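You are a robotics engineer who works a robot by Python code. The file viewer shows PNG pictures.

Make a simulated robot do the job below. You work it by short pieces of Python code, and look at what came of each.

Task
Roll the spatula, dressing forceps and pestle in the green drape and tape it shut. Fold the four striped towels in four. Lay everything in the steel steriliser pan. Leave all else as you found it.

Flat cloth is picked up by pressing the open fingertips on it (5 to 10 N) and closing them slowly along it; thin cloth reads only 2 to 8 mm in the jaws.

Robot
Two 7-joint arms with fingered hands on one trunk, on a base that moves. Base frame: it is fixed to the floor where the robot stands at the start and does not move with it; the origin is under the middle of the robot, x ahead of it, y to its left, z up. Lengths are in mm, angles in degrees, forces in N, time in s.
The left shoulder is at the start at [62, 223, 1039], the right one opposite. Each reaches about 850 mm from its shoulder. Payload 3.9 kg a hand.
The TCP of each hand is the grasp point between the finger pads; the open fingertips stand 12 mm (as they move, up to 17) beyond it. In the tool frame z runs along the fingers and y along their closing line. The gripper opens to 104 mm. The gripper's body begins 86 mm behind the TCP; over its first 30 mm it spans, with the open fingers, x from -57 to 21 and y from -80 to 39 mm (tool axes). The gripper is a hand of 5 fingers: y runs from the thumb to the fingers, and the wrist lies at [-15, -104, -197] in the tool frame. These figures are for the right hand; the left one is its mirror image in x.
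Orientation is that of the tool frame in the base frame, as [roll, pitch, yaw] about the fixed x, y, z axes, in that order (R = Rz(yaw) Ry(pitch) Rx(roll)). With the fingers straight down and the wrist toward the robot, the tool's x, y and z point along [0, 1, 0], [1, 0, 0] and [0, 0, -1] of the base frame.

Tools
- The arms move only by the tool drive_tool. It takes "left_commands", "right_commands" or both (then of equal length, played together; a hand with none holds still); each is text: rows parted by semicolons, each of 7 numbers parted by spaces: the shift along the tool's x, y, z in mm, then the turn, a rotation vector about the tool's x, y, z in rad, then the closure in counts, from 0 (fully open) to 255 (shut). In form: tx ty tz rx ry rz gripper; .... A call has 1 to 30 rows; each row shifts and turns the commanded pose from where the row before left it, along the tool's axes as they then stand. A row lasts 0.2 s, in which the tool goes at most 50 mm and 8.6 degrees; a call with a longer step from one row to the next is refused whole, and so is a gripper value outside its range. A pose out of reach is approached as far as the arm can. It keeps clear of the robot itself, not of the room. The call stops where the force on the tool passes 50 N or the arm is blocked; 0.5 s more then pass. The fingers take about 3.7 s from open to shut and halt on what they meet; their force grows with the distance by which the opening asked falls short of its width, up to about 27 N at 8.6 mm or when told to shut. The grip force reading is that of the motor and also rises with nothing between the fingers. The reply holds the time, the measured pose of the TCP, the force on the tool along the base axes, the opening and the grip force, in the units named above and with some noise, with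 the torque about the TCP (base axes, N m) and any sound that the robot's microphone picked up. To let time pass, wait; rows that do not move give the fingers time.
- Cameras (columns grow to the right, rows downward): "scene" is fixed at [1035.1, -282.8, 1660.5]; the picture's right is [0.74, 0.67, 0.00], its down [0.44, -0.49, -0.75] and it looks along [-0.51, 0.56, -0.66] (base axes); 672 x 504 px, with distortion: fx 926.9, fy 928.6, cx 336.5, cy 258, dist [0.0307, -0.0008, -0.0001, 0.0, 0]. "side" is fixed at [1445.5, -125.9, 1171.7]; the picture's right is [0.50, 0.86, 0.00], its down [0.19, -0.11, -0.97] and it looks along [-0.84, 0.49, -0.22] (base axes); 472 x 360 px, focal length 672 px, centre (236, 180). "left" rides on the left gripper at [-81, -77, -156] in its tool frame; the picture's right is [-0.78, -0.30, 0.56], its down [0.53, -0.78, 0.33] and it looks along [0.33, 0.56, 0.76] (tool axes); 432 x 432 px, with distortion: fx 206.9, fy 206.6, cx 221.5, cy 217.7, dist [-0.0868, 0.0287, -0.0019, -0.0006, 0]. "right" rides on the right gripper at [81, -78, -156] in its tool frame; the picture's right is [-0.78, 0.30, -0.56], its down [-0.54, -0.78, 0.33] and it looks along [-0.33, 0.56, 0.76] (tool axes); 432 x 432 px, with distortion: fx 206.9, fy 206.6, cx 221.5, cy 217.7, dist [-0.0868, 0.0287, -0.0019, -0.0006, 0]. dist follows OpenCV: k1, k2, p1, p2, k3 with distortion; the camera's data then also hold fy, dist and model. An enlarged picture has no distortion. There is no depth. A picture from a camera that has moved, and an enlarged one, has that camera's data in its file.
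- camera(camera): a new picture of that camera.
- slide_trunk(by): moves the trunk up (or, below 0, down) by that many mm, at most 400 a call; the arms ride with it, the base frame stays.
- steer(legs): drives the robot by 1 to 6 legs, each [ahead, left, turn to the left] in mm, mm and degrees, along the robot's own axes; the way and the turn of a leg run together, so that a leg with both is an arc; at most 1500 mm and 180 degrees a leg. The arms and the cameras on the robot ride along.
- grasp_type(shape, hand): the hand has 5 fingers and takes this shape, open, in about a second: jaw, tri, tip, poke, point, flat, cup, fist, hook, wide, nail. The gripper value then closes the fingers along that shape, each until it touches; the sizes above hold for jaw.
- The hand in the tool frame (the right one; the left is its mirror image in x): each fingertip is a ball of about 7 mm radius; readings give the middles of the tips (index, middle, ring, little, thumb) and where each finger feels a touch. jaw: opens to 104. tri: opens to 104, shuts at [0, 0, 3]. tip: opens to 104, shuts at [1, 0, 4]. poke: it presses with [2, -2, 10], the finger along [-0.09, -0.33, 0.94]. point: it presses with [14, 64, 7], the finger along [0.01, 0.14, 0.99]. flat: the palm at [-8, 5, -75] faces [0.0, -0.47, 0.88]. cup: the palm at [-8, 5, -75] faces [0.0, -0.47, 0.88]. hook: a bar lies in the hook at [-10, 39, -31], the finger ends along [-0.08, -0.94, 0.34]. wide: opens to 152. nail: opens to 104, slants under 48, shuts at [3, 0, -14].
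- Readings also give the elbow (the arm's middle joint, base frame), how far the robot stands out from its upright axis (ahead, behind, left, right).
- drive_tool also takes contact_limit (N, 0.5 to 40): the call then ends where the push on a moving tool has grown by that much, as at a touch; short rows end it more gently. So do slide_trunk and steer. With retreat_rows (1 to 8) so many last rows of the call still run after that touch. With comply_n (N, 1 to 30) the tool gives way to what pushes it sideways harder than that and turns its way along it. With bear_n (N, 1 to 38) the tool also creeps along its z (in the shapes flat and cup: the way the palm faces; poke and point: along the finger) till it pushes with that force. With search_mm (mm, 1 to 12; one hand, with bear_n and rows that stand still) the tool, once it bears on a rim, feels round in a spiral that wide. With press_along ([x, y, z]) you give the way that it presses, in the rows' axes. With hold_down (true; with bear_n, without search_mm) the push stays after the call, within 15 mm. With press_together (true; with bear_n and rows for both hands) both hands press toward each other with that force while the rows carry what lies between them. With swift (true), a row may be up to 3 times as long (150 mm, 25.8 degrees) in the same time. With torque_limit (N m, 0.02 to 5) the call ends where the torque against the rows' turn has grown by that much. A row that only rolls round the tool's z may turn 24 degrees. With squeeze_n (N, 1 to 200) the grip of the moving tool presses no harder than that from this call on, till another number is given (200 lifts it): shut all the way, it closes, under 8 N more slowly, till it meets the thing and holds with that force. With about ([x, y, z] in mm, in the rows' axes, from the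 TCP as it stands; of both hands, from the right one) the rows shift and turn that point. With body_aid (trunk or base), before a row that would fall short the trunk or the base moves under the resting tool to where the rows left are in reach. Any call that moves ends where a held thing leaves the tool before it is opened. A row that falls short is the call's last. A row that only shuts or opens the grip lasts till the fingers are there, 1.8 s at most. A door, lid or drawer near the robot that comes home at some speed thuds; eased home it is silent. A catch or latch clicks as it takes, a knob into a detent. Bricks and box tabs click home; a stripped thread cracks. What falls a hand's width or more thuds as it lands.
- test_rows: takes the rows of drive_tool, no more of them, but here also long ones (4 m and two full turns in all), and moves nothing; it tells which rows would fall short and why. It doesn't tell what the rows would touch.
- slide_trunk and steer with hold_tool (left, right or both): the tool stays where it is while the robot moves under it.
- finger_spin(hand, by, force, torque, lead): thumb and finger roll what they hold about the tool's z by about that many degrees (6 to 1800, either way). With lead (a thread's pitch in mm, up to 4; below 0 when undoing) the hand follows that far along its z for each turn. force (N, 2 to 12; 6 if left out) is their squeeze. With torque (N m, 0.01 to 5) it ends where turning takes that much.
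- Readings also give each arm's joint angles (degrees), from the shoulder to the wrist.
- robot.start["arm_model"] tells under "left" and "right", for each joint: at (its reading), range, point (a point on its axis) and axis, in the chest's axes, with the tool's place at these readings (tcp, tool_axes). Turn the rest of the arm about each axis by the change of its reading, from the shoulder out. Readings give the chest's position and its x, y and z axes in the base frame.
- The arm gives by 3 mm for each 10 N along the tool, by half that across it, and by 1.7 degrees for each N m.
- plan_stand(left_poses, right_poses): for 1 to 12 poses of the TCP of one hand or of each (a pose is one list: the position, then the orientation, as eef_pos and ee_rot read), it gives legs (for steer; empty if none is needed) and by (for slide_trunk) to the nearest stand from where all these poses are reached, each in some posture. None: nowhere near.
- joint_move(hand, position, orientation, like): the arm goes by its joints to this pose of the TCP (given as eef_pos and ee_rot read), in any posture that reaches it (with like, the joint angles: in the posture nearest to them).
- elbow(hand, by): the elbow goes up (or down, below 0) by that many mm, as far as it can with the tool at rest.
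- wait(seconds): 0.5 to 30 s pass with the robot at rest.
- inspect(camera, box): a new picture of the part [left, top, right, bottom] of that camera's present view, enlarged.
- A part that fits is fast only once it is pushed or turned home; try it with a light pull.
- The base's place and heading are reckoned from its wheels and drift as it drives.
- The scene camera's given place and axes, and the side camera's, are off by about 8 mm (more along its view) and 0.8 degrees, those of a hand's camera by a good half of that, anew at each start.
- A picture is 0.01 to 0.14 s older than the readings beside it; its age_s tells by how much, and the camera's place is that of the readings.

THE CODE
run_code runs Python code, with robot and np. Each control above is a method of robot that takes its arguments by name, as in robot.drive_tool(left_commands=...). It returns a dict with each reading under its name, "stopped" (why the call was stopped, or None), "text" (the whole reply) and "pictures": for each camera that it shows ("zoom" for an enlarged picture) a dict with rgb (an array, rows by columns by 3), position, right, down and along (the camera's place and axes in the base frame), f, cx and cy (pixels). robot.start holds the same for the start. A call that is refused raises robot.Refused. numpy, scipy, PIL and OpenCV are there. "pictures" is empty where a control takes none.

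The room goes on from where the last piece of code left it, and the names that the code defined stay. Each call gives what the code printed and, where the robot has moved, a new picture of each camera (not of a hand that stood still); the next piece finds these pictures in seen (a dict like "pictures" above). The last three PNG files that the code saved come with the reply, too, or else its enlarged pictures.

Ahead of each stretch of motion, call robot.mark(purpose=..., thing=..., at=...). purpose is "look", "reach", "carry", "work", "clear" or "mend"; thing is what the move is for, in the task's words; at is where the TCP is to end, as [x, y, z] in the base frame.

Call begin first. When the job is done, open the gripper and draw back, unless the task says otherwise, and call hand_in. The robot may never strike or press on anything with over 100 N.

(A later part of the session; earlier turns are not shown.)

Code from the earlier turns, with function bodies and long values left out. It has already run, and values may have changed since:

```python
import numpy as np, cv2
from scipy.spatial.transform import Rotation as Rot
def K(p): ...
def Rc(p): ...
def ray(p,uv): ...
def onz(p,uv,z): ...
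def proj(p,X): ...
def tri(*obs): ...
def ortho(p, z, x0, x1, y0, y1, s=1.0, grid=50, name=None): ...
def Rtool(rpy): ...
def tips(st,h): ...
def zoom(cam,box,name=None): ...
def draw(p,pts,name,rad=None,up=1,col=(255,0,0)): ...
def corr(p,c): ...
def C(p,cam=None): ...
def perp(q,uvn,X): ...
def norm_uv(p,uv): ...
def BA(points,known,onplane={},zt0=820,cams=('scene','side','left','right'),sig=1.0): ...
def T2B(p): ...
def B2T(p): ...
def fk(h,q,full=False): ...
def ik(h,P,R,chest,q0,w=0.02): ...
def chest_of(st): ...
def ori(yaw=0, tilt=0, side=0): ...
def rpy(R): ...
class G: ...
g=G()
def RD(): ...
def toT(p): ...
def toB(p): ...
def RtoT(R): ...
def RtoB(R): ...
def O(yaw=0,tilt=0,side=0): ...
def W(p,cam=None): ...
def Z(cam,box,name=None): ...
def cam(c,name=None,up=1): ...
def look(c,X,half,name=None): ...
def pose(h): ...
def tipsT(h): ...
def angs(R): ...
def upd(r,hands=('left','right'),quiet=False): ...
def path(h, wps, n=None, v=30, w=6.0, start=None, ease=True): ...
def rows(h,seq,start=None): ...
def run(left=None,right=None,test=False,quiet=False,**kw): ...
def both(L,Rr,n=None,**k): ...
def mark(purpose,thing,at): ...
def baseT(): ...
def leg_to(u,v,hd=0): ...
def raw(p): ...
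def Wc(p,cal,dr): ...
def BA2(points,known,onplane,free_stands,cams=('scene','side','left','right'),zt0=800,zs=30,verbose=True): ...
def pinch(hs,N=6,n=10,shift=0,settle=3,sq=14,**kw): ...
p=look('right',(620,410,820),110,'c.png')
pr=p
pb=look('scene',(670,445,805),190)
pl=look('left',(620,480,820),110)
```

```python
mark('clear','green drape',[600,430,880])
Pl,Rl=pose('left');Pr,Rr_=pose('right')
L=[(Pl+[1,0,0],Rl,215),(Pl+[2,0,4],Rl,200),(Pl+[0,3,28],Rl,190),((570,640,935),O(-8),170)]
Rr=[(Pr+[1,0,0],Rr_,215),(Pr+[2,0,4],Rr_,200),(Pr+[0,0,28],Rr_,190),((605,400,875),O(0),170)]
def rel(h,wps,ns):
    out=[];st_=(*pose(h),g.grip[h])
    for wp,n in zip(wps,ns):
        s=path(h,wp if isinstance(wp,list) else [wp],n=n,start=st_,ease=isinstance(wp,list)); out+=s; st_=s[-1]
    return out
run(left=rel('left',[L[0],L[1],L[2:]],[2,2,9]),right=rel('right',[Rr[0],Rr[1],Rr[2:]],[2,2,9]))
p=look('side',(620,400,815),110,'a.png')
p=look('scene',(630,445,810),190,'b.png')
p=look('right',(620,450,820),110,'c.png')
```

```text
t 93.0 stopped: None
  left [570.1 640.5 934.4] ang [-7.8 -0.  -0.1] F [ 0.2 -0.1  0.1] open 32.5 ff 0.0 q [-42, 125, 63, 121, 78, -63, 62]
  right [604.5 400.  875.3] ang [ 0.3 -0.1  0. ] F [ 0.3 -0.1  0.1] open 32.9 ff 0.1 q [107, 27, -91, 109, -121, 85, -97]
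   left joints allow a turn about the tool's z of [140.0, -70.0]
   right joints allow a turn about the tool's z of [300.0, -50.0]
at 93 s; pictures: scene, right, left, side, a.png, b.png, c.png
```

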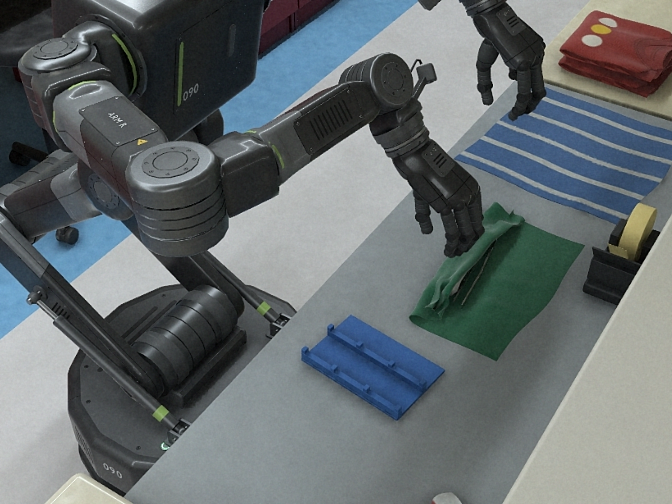

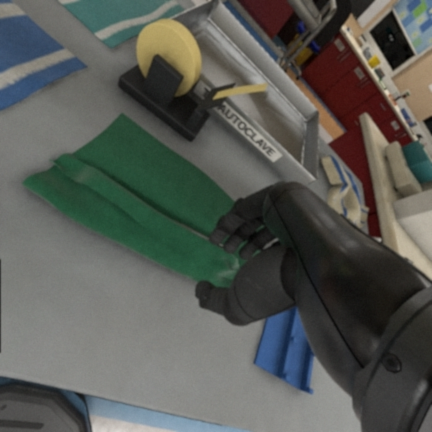

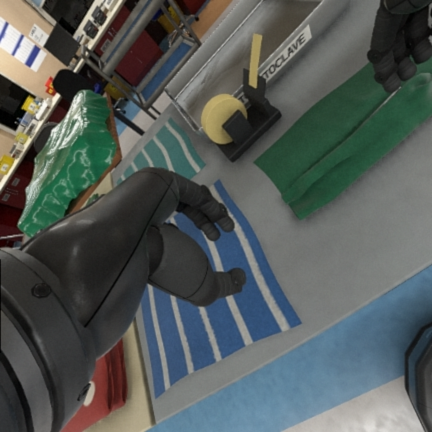

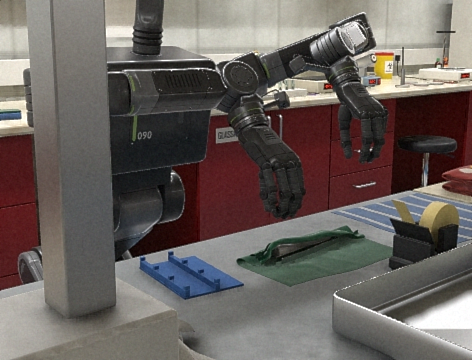

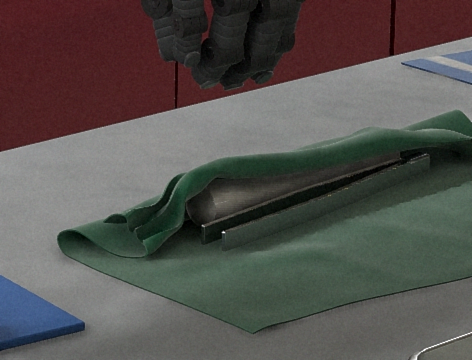

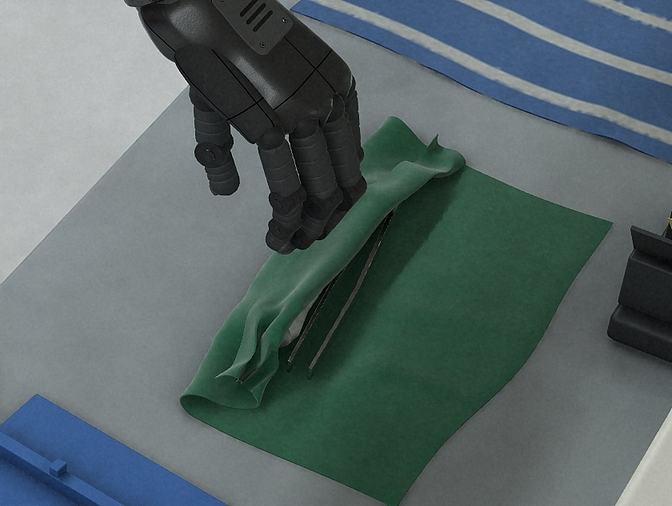

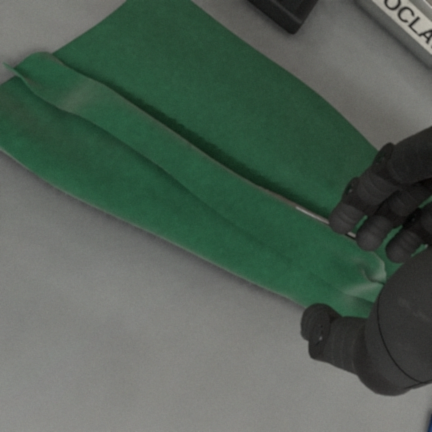

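```python
pr=look('right',(625,440,820),100); ortho(pr,824,570,690,320,580,4,10,'a.png')
pb=look('scene',(640,440,810),130); ortho(pb,809,580,720,300,580,4,10,'b.png')
ps=look('side',(635,440,815),70,'c.png')
print(proj(ps,[(640,440,820),(640,440,830),(650,440,809),(626,440,830)]))
```

```text
[[250.2 168. ]
 [251.1 135.7]
 [273.7 211.6]
 [217.2 124.9]]
at 93 s; pictures: a.png, b.png, c.png
```

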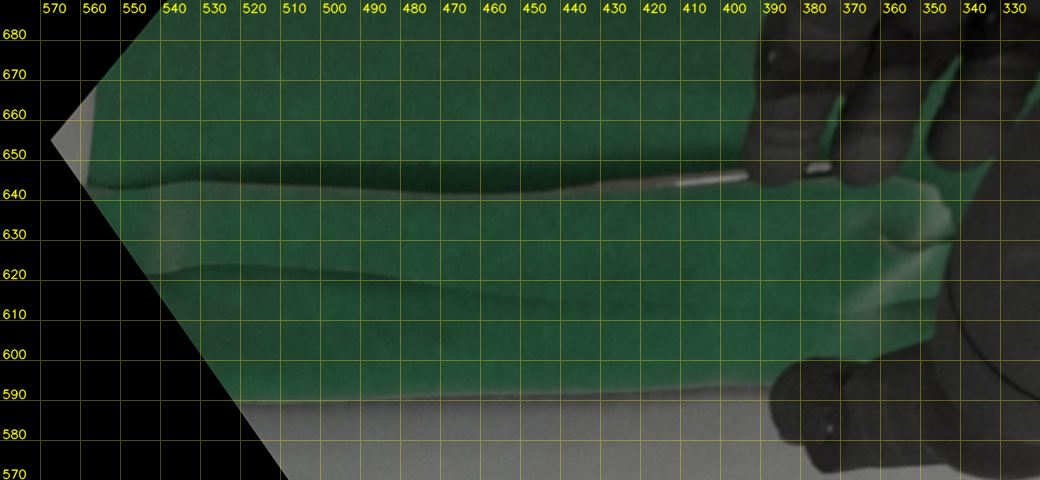

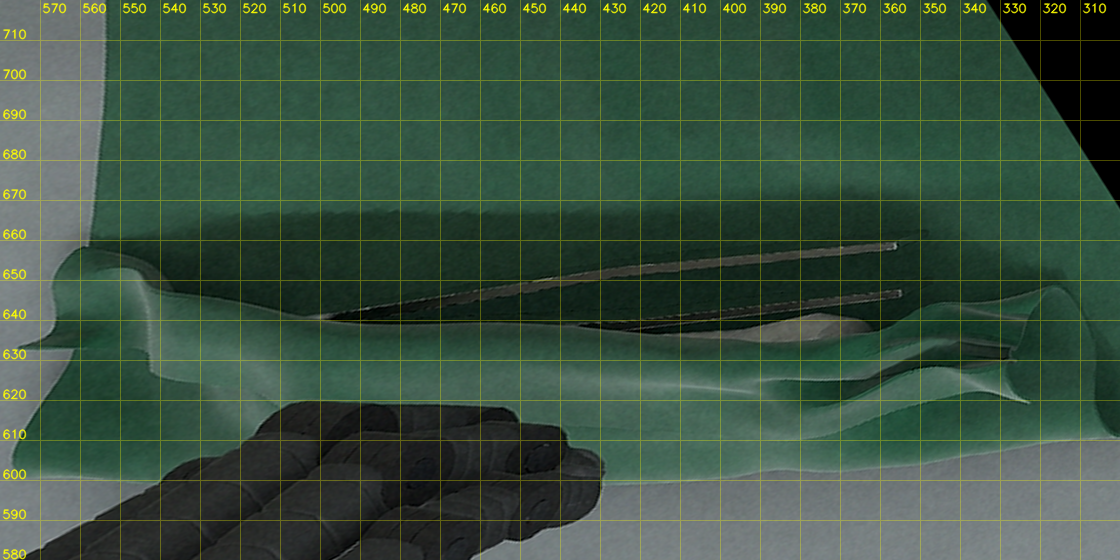

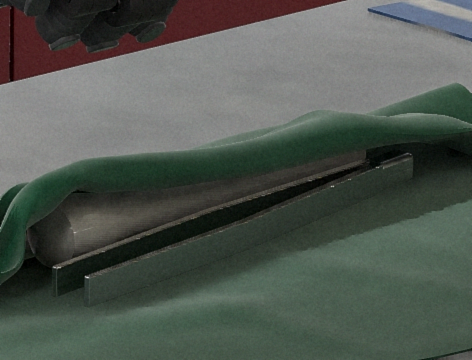

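```python
def tf(th,fi,v,yaw=0,side=0):
    th=np.array(th,float);fi=np.array(fi,float);d=fi-th;s=np.linalg.norm(d);tilt=np.degrees(np.arctan2(d[1],d[0]))
    R=O(yaw,tilt,side);m=(th+fi)/2
    return np.array([m[0],v,m[1]])-3.3*R[:,2],R,float(np.clip((118-s)/0.408,0,255))
mark('work','green drape',[640,450,820])
P,R,c=tf((605.5,821.5),(630,833),452,2)
print(P,angs(R),c)
run(right=path('right',[(P+[-6,-10,28],O(2,18),205),(P+[0,0,6],R,c)],n=9),quiet=True)
run(right=path('right',[(P+[0,0,-3],R,c)],n=3,ease=False),contact_limit=2.0); print(tipsT('right'))
p=look('side',(625,445,820),70,'a.png')
p=look('left',(620,450,820),70,'b.png')
p=look('right',(620,460,820),70,'c.png')
```

```text
[616.3 452.  830.2] [ 2.  25.1  0. ] 222.8805460650767
t 96.3 stopped: None
  right [616.2 452.  827.5] ang [ 1.9 25.1  0.2] F [-0.1  0.8  1.1] open 13.2 ff 0.0 q [100, 18, -104, 114, -158, 89, -76]
   right joints allow a turn about the tool's z of [310.0, -90.0]
[[630.7 459.4 829.9]
 [630.3 440.9 829.6]
 [629.6 424.3 832.9]
 [627.8 409.6 846. ]
 [605.2 452.3 818.8]]
at 96 s; pictures: scene, right, side, a.png, b.png, c.png
```

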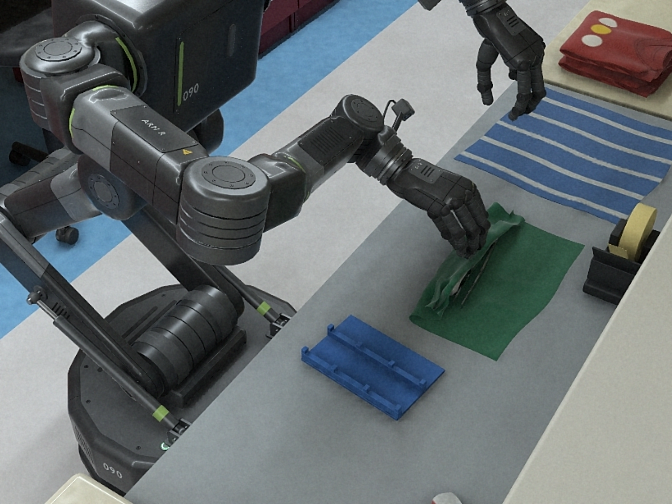

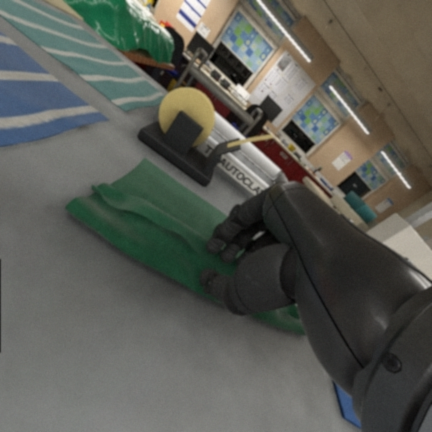

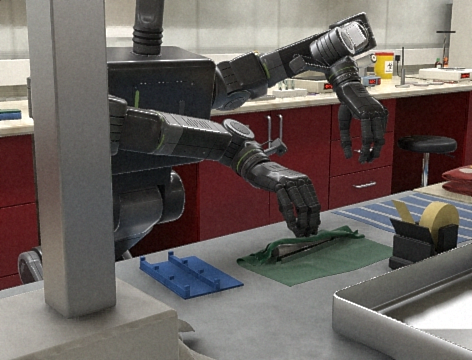

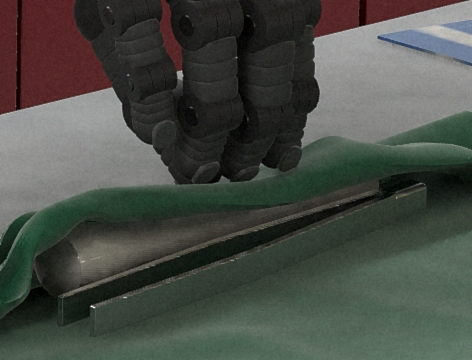

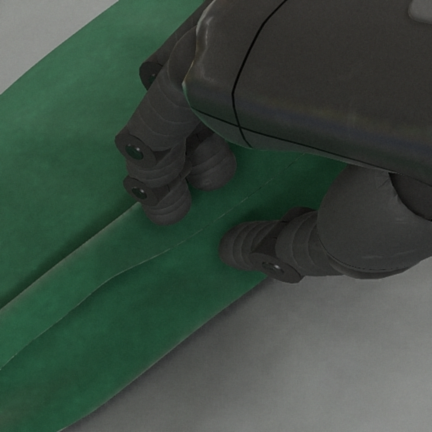

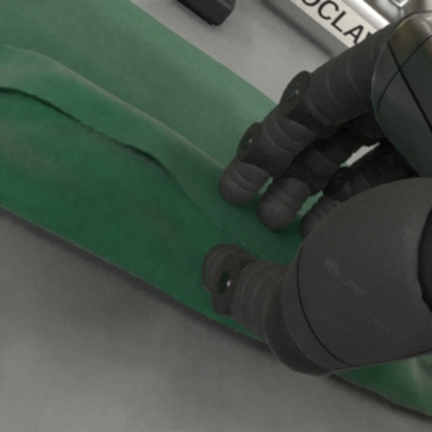

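```python
th=(605.3,817.3)
fp=[(631,828.6),(634,828),(637.5,826.3),(641,823.5),(644.5,821),(648,819.8),(652,819.2),(656,818),(659.5,815.5),(662.5,812.3),(666,811)]
seq=[tf(th,f,452,2) for f in fp]
run(right=seq); print(tipsT('right'))
p=look('side',(635,445,820),90,'a.png')
p=look('left',(630,470,820),90,'b.png')
p=look('scene',(640,440,820),150,'c.png')
```

```text
t 98.9 stopped: None
  right [635.9 451.  817.1] ang [ 2.1 -6.1 -0.4] F [-0.1  0.1  0.1] open 46.8 ff 0.1 q [102, 16, -94, 92, -119, 79, -103]
   right joints allow a turn about the tool's z of [100.0, -50.0]
[[664.9 458.  809. ]
 [665.5 440.8 810.1]
 [667.4 424.1 813.6]
 [671.  410.1 826.2]
 [604.  449.3 817.1]]
at 99 s; pictures: scene, right, side, a.png, b.png, c.png
```

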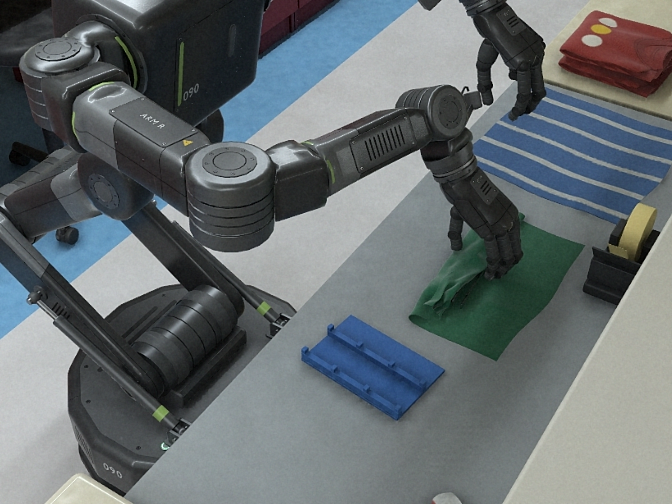

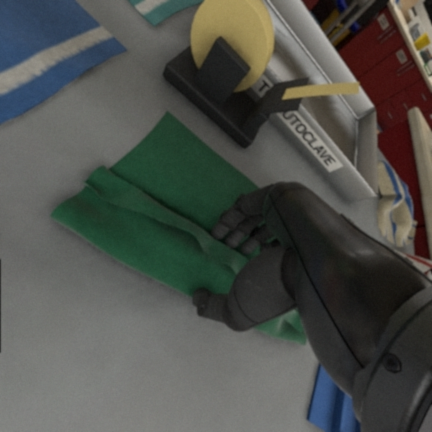

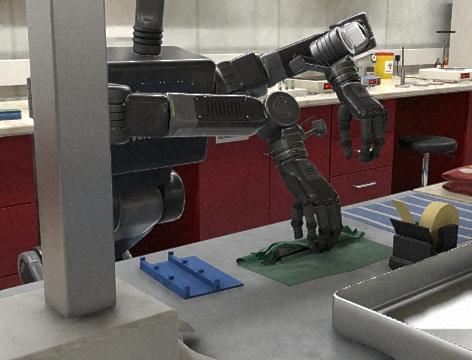

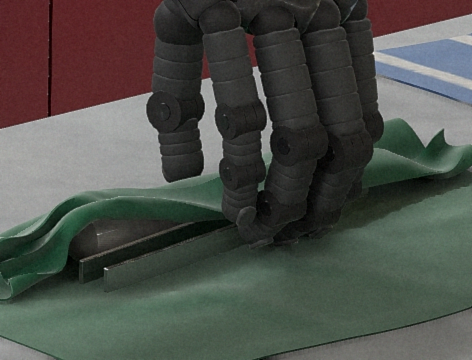

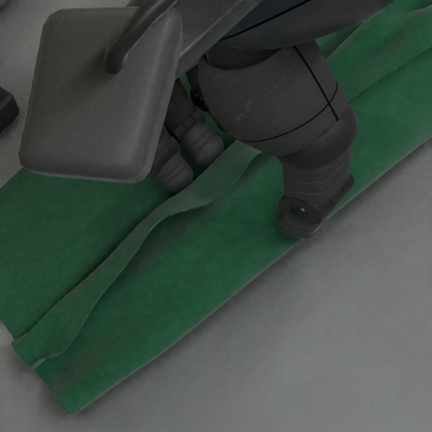

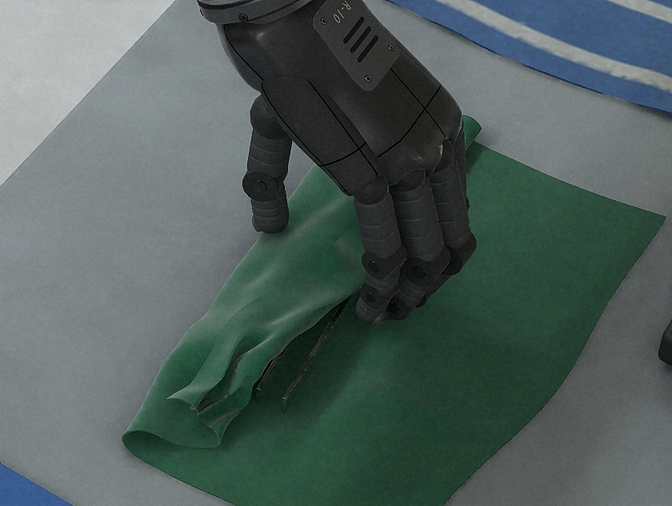

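```python
pr=look('right',(635,460,820),90,'a.png'); ortho(pr,818,570,700,340,580,4,10,'b.png')
pl=look('left',(630,470,820),90); ortho(pl,818,570,700,340,580,4,10,'c.png')
```

```text
at 99 s; pictures: a.png, b.png, c.png
```

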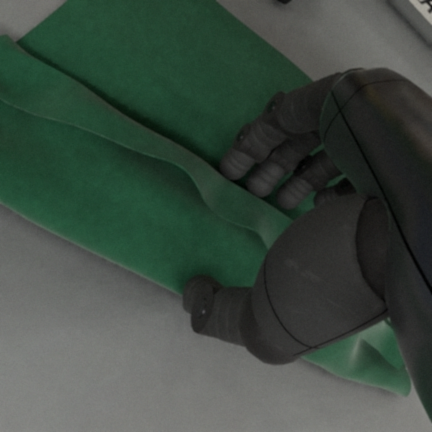

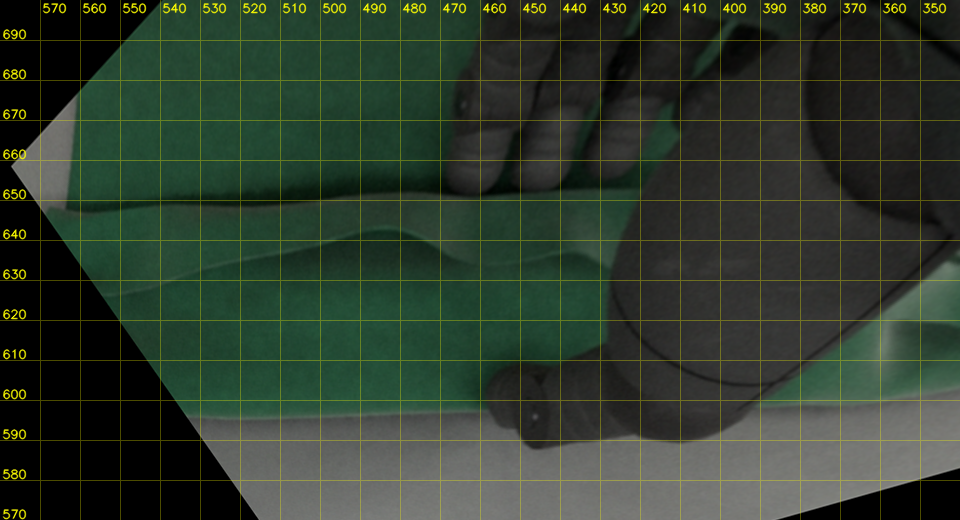

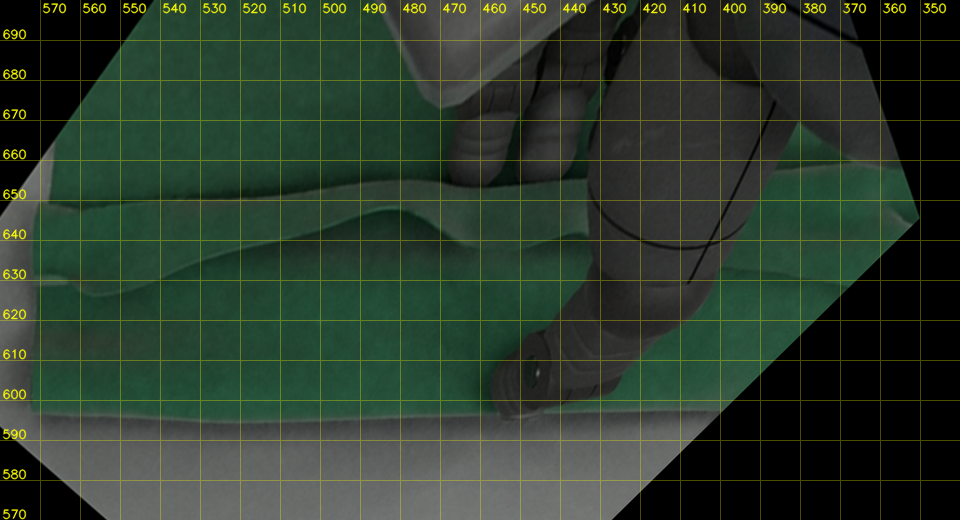

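```python
fi=(664.5,810.5)
seq=[tf(t,fi,446,0) for t in [(600,819),(593,818),(588,814),(587,810.3)]]
seq+=[tf((u,810.2),(f,810.5),446,0) for u,f in [(590,664),(594,663.5),(598,663),(602,662.5),(606,662),(609,661.5),(611,661)]]
run(right=seq,squeeze_n=8); print(tipsT('right'))
p=look('side',(635,425,820),100,'a.png')
p=look('right',(630,460,820),90,'b.png')
p=look('scene',(640,440,820),150,'c.png')
```

```text
t 101.6 stopped: None
  right [635.3 446.8 814.4] ang [-0.2  0.3  0.3] F [-0.7  0.1  1.9] open 41.4 ff 7.6 q [101, 18, -96, 97, -127, 79, -94]
   right_touch [[6.1, 24.3, 3.9], [-11.3, 24.0, 4.8], [-26.9, 24.3, 4.4], None, [-0.2, -19.7, 3.2]]
   right joints allow a turn about the tool's z of [120.0, -50.0]
[[664.5 452.4 810. ]
 [665.1 435.5 810.6]
 [663.9 419.4 813.8]
 [661.2 402.8 826.3]
 [606.6 446.7 811.1]]
at 102 s; pictures: scene, right, side, a.png, b.png, c.png
```

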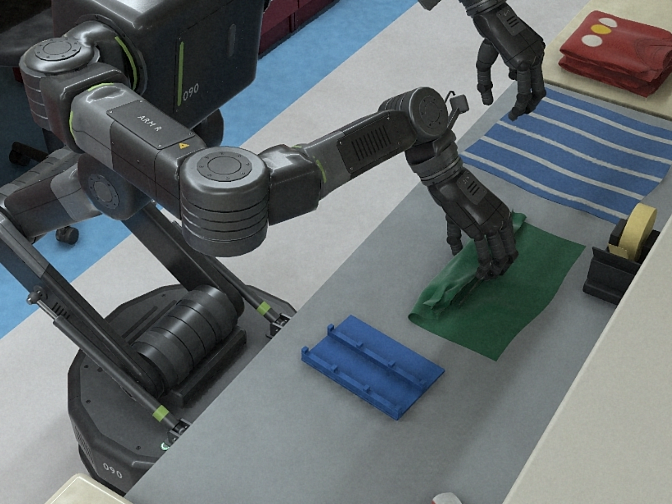

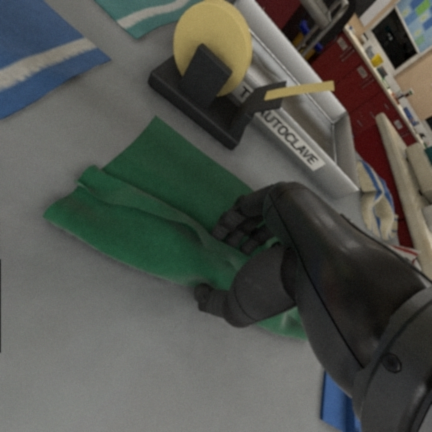

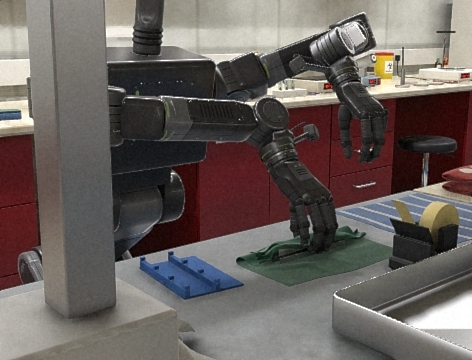

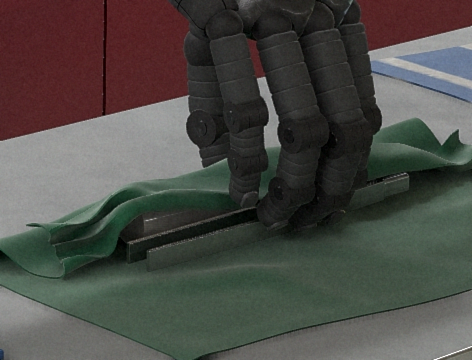

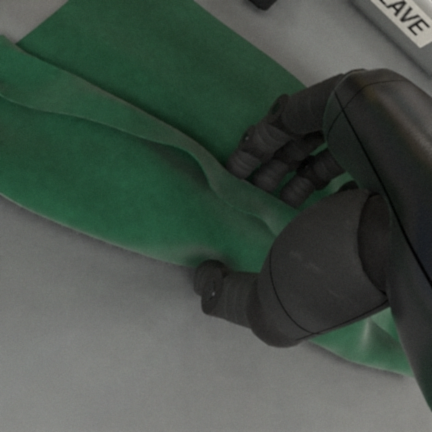

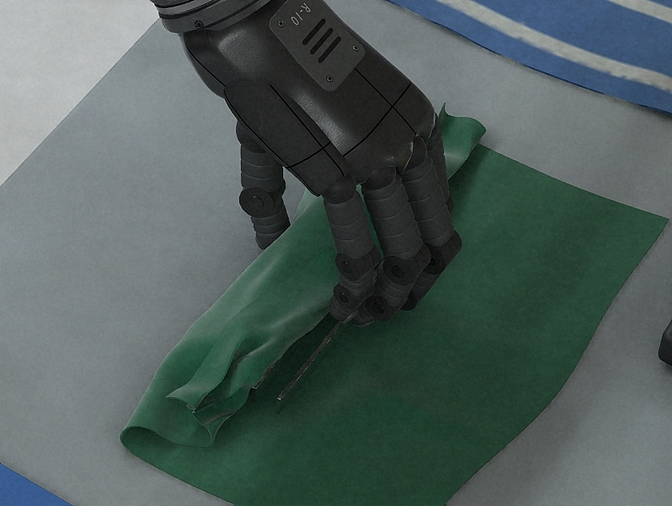

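```python
P,R=pose('right')
run(right=path('right',[(P+[-4,0,2],R),(P+[-50,0,2],R),(P+[-52,0,0.5],R)],n=8)); print(tipsT('right'))
p=look('side',(600,425,820),130,'a.png')
p=look('scene',(620,440,810),190,'c.png'); ortho(p,803,520,760,270,620,3,20,'b.png')
ch=chest_of(g.st)
def Rv(a): return Rot.from_euler('y',-a,degrees=True).as_matrix()   # a>0: wrist swings toward the robot
for h,sg,v,q0 in [('right',1,314,g.st['right_joint angles']),('left',-1,542,[96,44,-91,127,49,-80,79])]:
    for yaw in (30,45):
      for P_,a in [((680,v,812),0),((620,v,860),25),((545,v,830),50)]:
        q,e,el=ik(h,toB(P_),RtoB(Rv(a)@O(sg*yaw)),ch,np.array(q0,float)); print(h,yaw,P_,q.round(),round(e,1),toT(el).round())
```

```text
t 103.9 stopped: stopped in row 8 (right hand): the held thing left the tool; the commanded pose is now the measured one
  right [583.8 446.5 814.4] ang [-0.2  0.4  0.2] F [ 0.5 -0.2  0.2] open 32.9 ff 0.1 q [102, 19, -96, 108, -128, 85, -87]
   right joints allow a turn about the tool's z of [300.0, -60.0]
   stopped in row 8 (right hand) the held thing left the tool; the commanded pose is now the measured one
[[608.8 452.5 810.5]
 [608.8 436.2 810.4]
 [609.6 419.4 815.2]
 [610.7 403.5 826.4]
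 [557.  446.4 811.2]]
right 30 (680, 314, 812) [ 102.   40.  -98.   93. -107.   50. -149.] 0.0 [ 401.   21. 1044.]
right 30 (620, 314, 860) [  92.   53.  -87.  125. -150.   57. -126.] 0.0 [ 349.  -32. 1006.]
right 30 (545, 314, 830) [ 131.    5. -147.  141. -164.   99.  -53.] 62.6 [ 429.  199. 1187.]
right 45 (680, 314, 812) [ 108.   40. -106.   90.  -90.   42. -172.] 5.8 [ 401.   23. 1066.]
right 45 (620, 314, 860) [ 101.   55.  -96.  122. -138.   44. -143.] 0.0 [ 342.  -39. 1038.]
right 45 (545, 314, 830) [  25.   50.  -31.  139. -164.   46. -172.] 26.4 [211. -28. 833.]
left 30 (680, 542, 812) [ 86.  36. -74.  92.  63. -64.  27.] 0.0 [405. 839. 975.]
left 30 (620, 542, 860) [ 77.  46. -70. 124.  29. -66.  45.] 0.0 [359. 887. 950.]
left 30 (545, 542, 830) [ 44.  49. -68. 139. -27. -64.  53.] 0.0 [269. 899. 853.]
left 45 (680, 542, 812) [ 84.  35. -70.  88.  74. -62.   4.] 0.0 [404. 838. 967.]
left 45 (620, 542, 860) [ 76.  48. -66. 121.  41. -58.  24.] 0.0 [351. 894. 949.]
left 45 (545, 542, 830) [ 47.  53. -65. 140. -15. -54.  37.] 0.0 [267. 915. 874.]
at 104 s; pictures: scene, right, side, a.png, c.png, b.png
```

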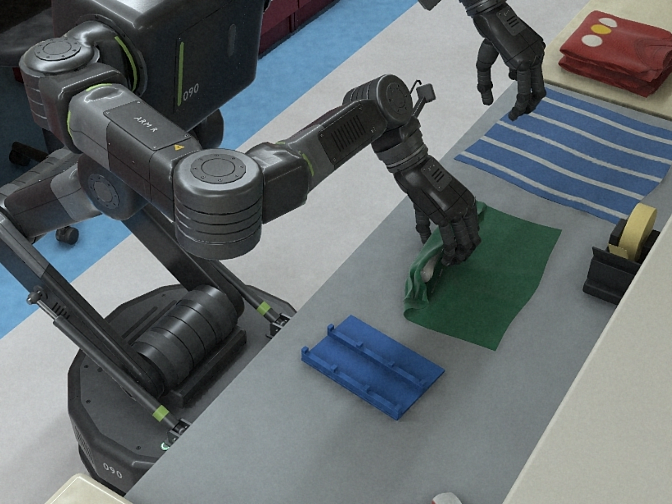

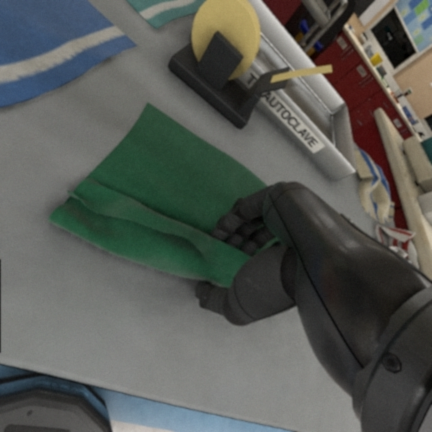

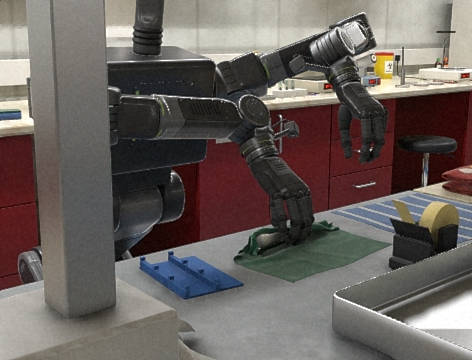

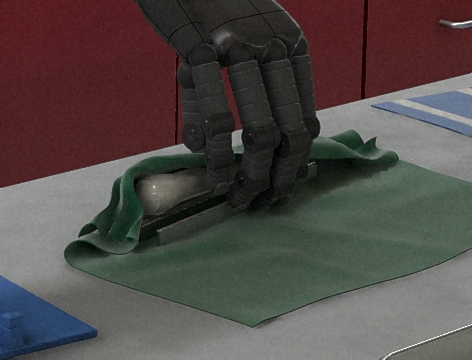

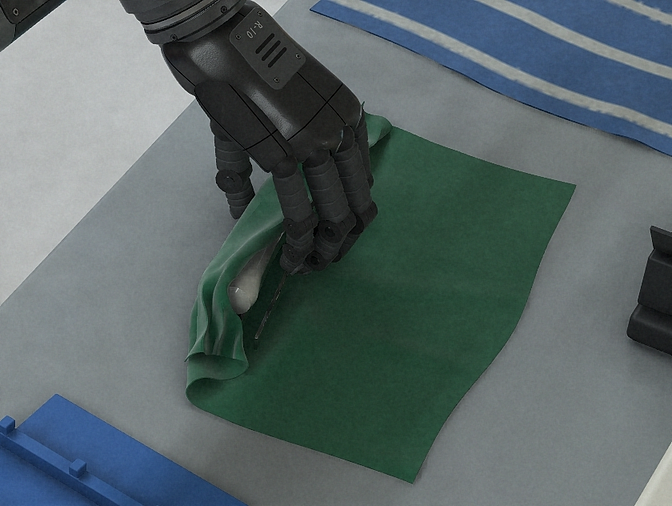

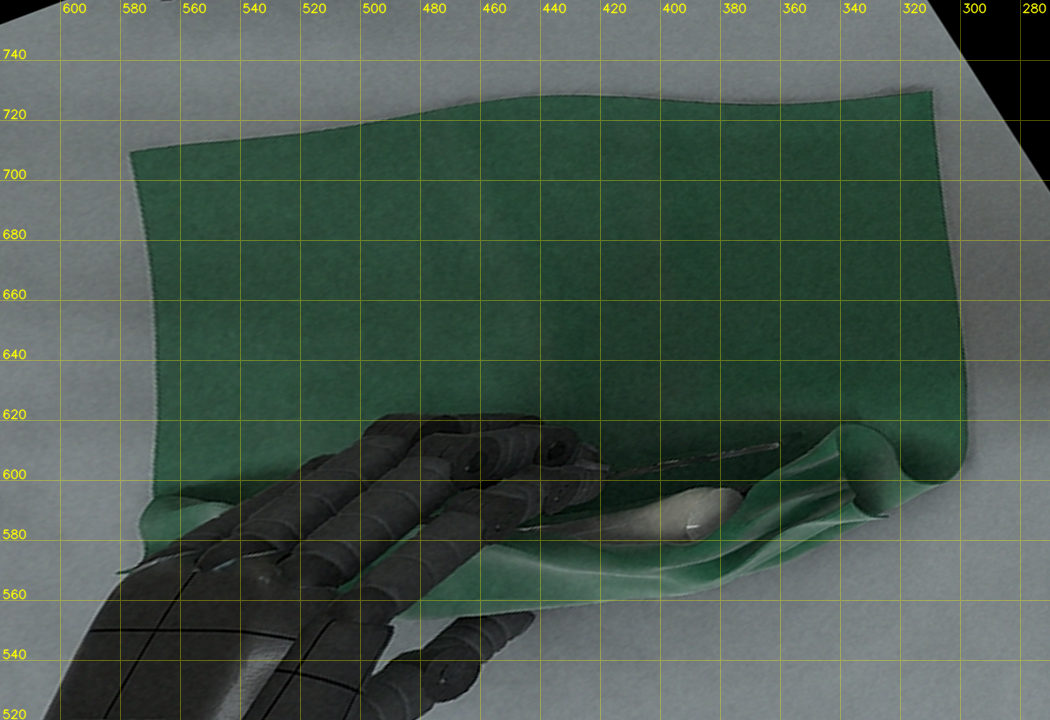

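```python
pr=look('right',(585,470,815),100,'a.png')
pl=look('left',(590,450,815),130,'b.png'); ortho(pl,815,520,660,280,590,3.5,10,'c.png')
```

```text
at 104 s; pictures: a.png, b.png, c.png
```

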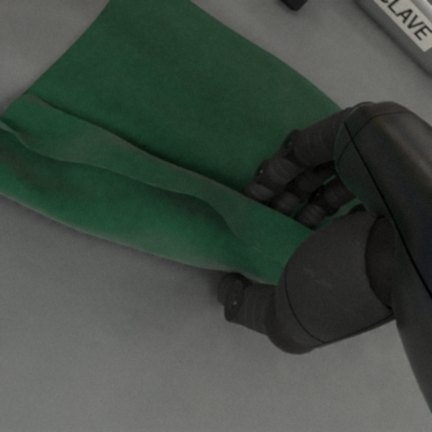

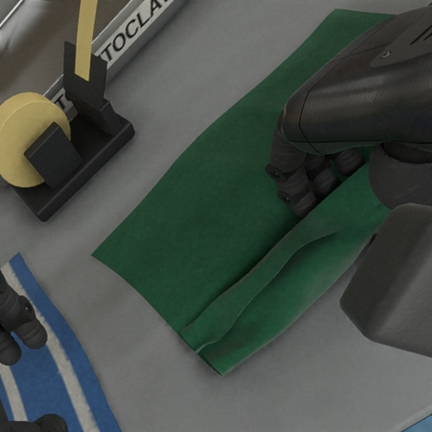

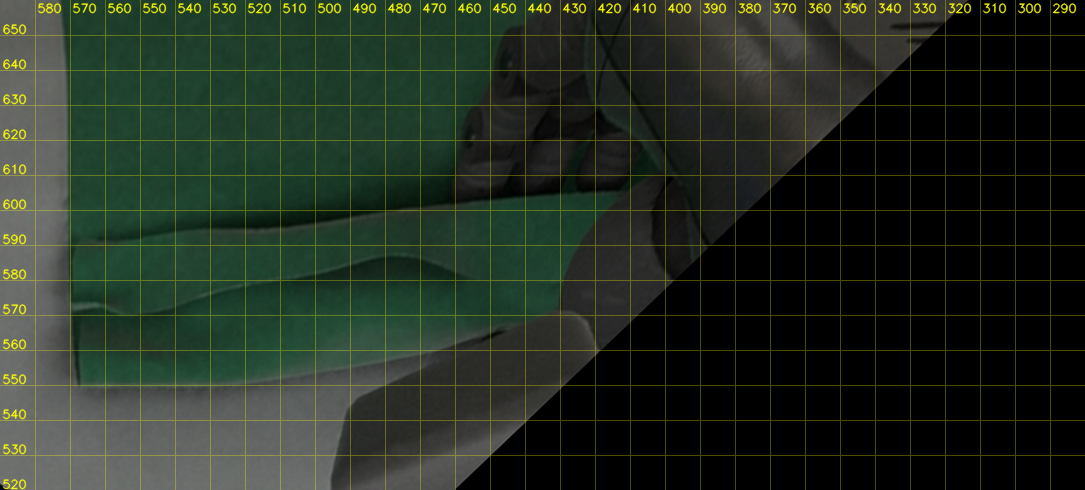

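```python
def jpath(h,q0,q1):
    cp,cR=chest_of(g.st); out=[]
    for t in np.linspace(0,1,9):
        p,r,pts,_=fk(h,np.array(q0)*(1-t)+np.array(q1)*t,True); out.append(np.r_[toT(cp+cR@p),toT(cp+cR@pts[3])])
    return np.array(out).round()
for h,sg,v in [('right',1,325),('left',-1,560)]:
    for P_,a,yaw in [((700,v,812),0,45),((640,v,880),25,45),((530,v,830),45,45),((530,v,830),30,20)]:
        q,e,el=ik(h,toB(P_),RtoB(Rv(a)@O(sg*yaw)),ch,np.array([90,40,-80,100,60,-70,40.])); print(h,P_,q.round(),round(e,1),toT(el).round())
qa,_,_=ik('right',toB((590,380,930)),RtoB(O(0)),ch,np.array(g.st['right_joint angles']))
qb,_,_=ik('right',toB((660,300,930)),RtoB(O(40)),ch,np.array([90,40,-80,100,60,-70,40.]))
print(qa,qb);print(jpath('right',qa,qb))
qc,_,_=ik('left',toB((660,600,935)),RtoB(O(-40)),ch,np.array([90,40,-80,100,60,-70,40.]))
print(qc);print(jpath('left',g.st['left_joint angles'],qc))
```

```text
right (700, 325, 812) [ 84.  35. -69.  82.  76. -62.  -1.] 0.0 [408.  46. 966.]
right (640, 325, 880) [ 79.  49. -65. 117.  47. -57.  20.] 0.0 [355. -17. 962.]
right (530, 325, 830) [ 40.  55. -55. 143.  -4. -55.  30.] 0.0 [248. -40. 867.]
right (530, 325, 830) [ 51.  47. -60. 143.   2. -81.  54.] 0.0 [300. -10. 866.]
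left (700, 560, 812) [ 84.  35. -69.  82.  76. -62.  -2.] 0.0 [406. 836. 966.]
left (640, 560, 880) [ 79.  49. -64. 117.  48. -57.  19.] 0.0 [351. 899. 962.]
left (530, 560, 830) [ 38.  55. -52. 143.  -3. -54.  29.] 0.0 [239. 922. 865.]
left (530, 560, 830) [ 51.  48. -60. 143.   3. -80.  54.] 0.0 [294. 895. 868.]
[ 122.6   29.9  -99.   111.4 -108.4   80.   -95.7] [100.8  43.  -74.2  93.6  84.1 -69.5  11.2]
[[ 590.  380.  930.  412.   72. 1145.]
 [ 530.  469.  942.  412.   63. 1132.]
 [ 508.  534. 1022.  412.   55. 1118.]
 [ 548.  547. 1123.  410.   47. 1105.]
 [ 635.  505. 1185.  408.   39. 1092.]
 [ 725.  430. 1172.  405.   31. 1080.]
 [ 768.  358. 1094.  401.   24. 1067.]
 [ 743.  314.  996.  396.   16. 1056.]
 [ 660.  300.  930.  391.    8. 1044.]]
[100.8  44.8 -73.5  92.9  85.9 -70.    8.3]
[[ 569.  639.  936.  302.  920. 1157.]
 [ 578.  757.  963.  233.  953. 1157.]
 [ 564.  844.  965.  179.  977. 1125.]
 [ 553.  886.  941.  154.  989. 1073.]
 [ 562.  877.  906.  164.  989. 1017.]
 [ 589.  825.  883.  205.  978.  976.]
 [ 621.  747.  883.  267.  955.  965.]
 [ 646.  665.  903.  331.  922.  989.]
 [ 660.  600.  935.  381.  881. 1046.]]
at 104 s; pictures: none, as the robot has not moved
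```

```python
mark('clear','green drape',[595,400,930])
P,R=pose('right')
run(right=rel('right',[(P+[3,0,1],R,135),(P+[6,0,8],R,128),[(P+[8,0,45],R,130),((600,390,935),O(0),150)]],[2,1,7]),squeeze_n=200)
mark('reach','green drape',[689,552,812])
upd(robot.grasp_type(shape='jaw',hand='left'),quiet=True); g.grip['left']=0
def jm(h,P,R,like):
    q,e,_=ik(h,toB(P),RtoB(R),chest_of(g.st),np.array(like,float))
    r=robot.joint_move(hand=h,position=[float(x) for x in toB(P)],orientation=[float(x) for x in rpy(RtoB(R))],like=[float(x) for x in q]); return upd(r,(h,))
jm('left',(650,610,950),O(-38),[90,40,-80,100,60,-70,40.])
p=look('scene',(640,440,810),190,'c.png')
```

```text
t 106.4 stopped: None
  right [600.2 389.7 935. ] ang [-0.2 -0.  -0. ] F [ 0.2 -0.   0.1] open 42.6 ff 0.1 q [113, 28, -87, 108, -114, 89, -100]
   right joints allow a turn about the tool's z of [150.0, -50.0]
t 113.4 stopped: None
  left [650.  610.6 949.8] ang [-38.   -0.1   0.1] F [0.  0.1 0.1] open 97.9 ff 0.0 q [101, 46, -70, 96, 85, -73, 11]
at 114 s; pictures: scene, right, left, side, c.png
```

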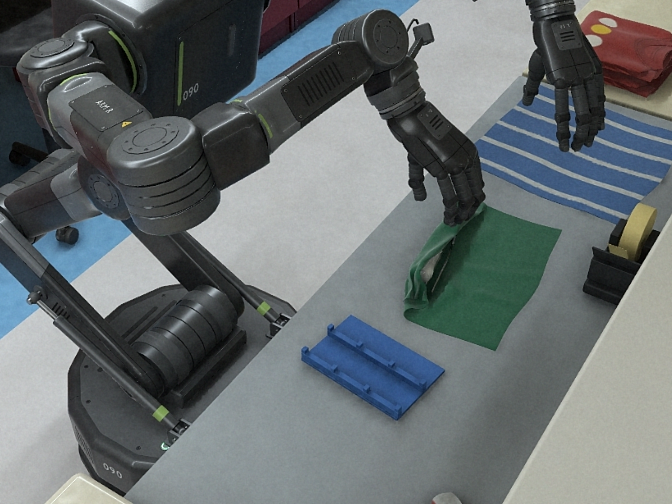

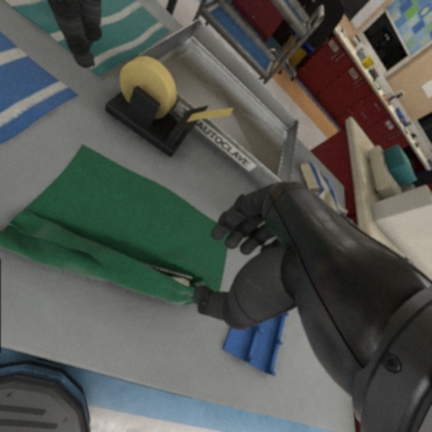

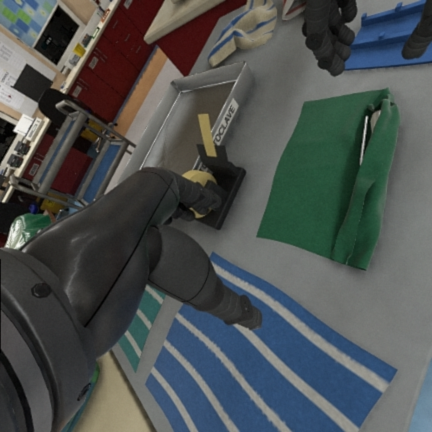

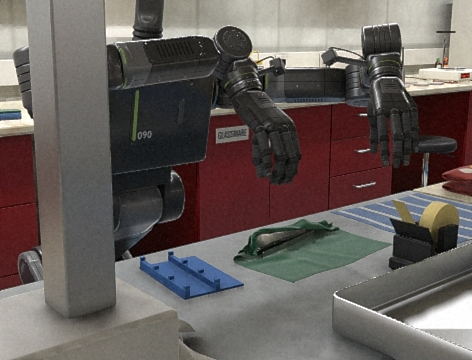

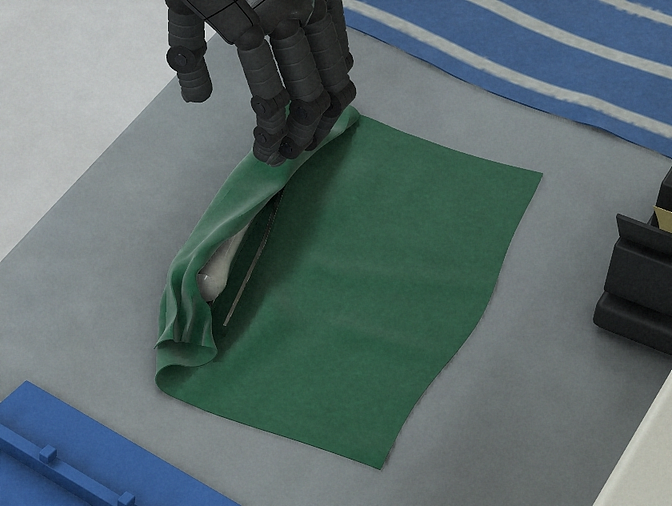

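```python
mark('reach','green drape',[705,330,812])
jm('right',(680,300,935),O(48),[90,40,-80,100,60,-70,40.])
pr=look('right',(650,420,805),190,'b.png'); ortho(pr,802,520,760,270,620,3,20,'a.png')
pl=look('left',(650,480,805),190); ortho(pl,802,520,760,270,620,3,20,'c.png')
```

```text
t 119.1 stopped: None
  right [679.9 299.8 934.5] ang [48.   0.2  0.1] F [0.  0.  0.1] open 43.5 ff 0.1 q [98, 40, -70, 85, 89, -72, -3]
at 120 s; pictures: scene, right, side, b.png, a.png, c.png
```

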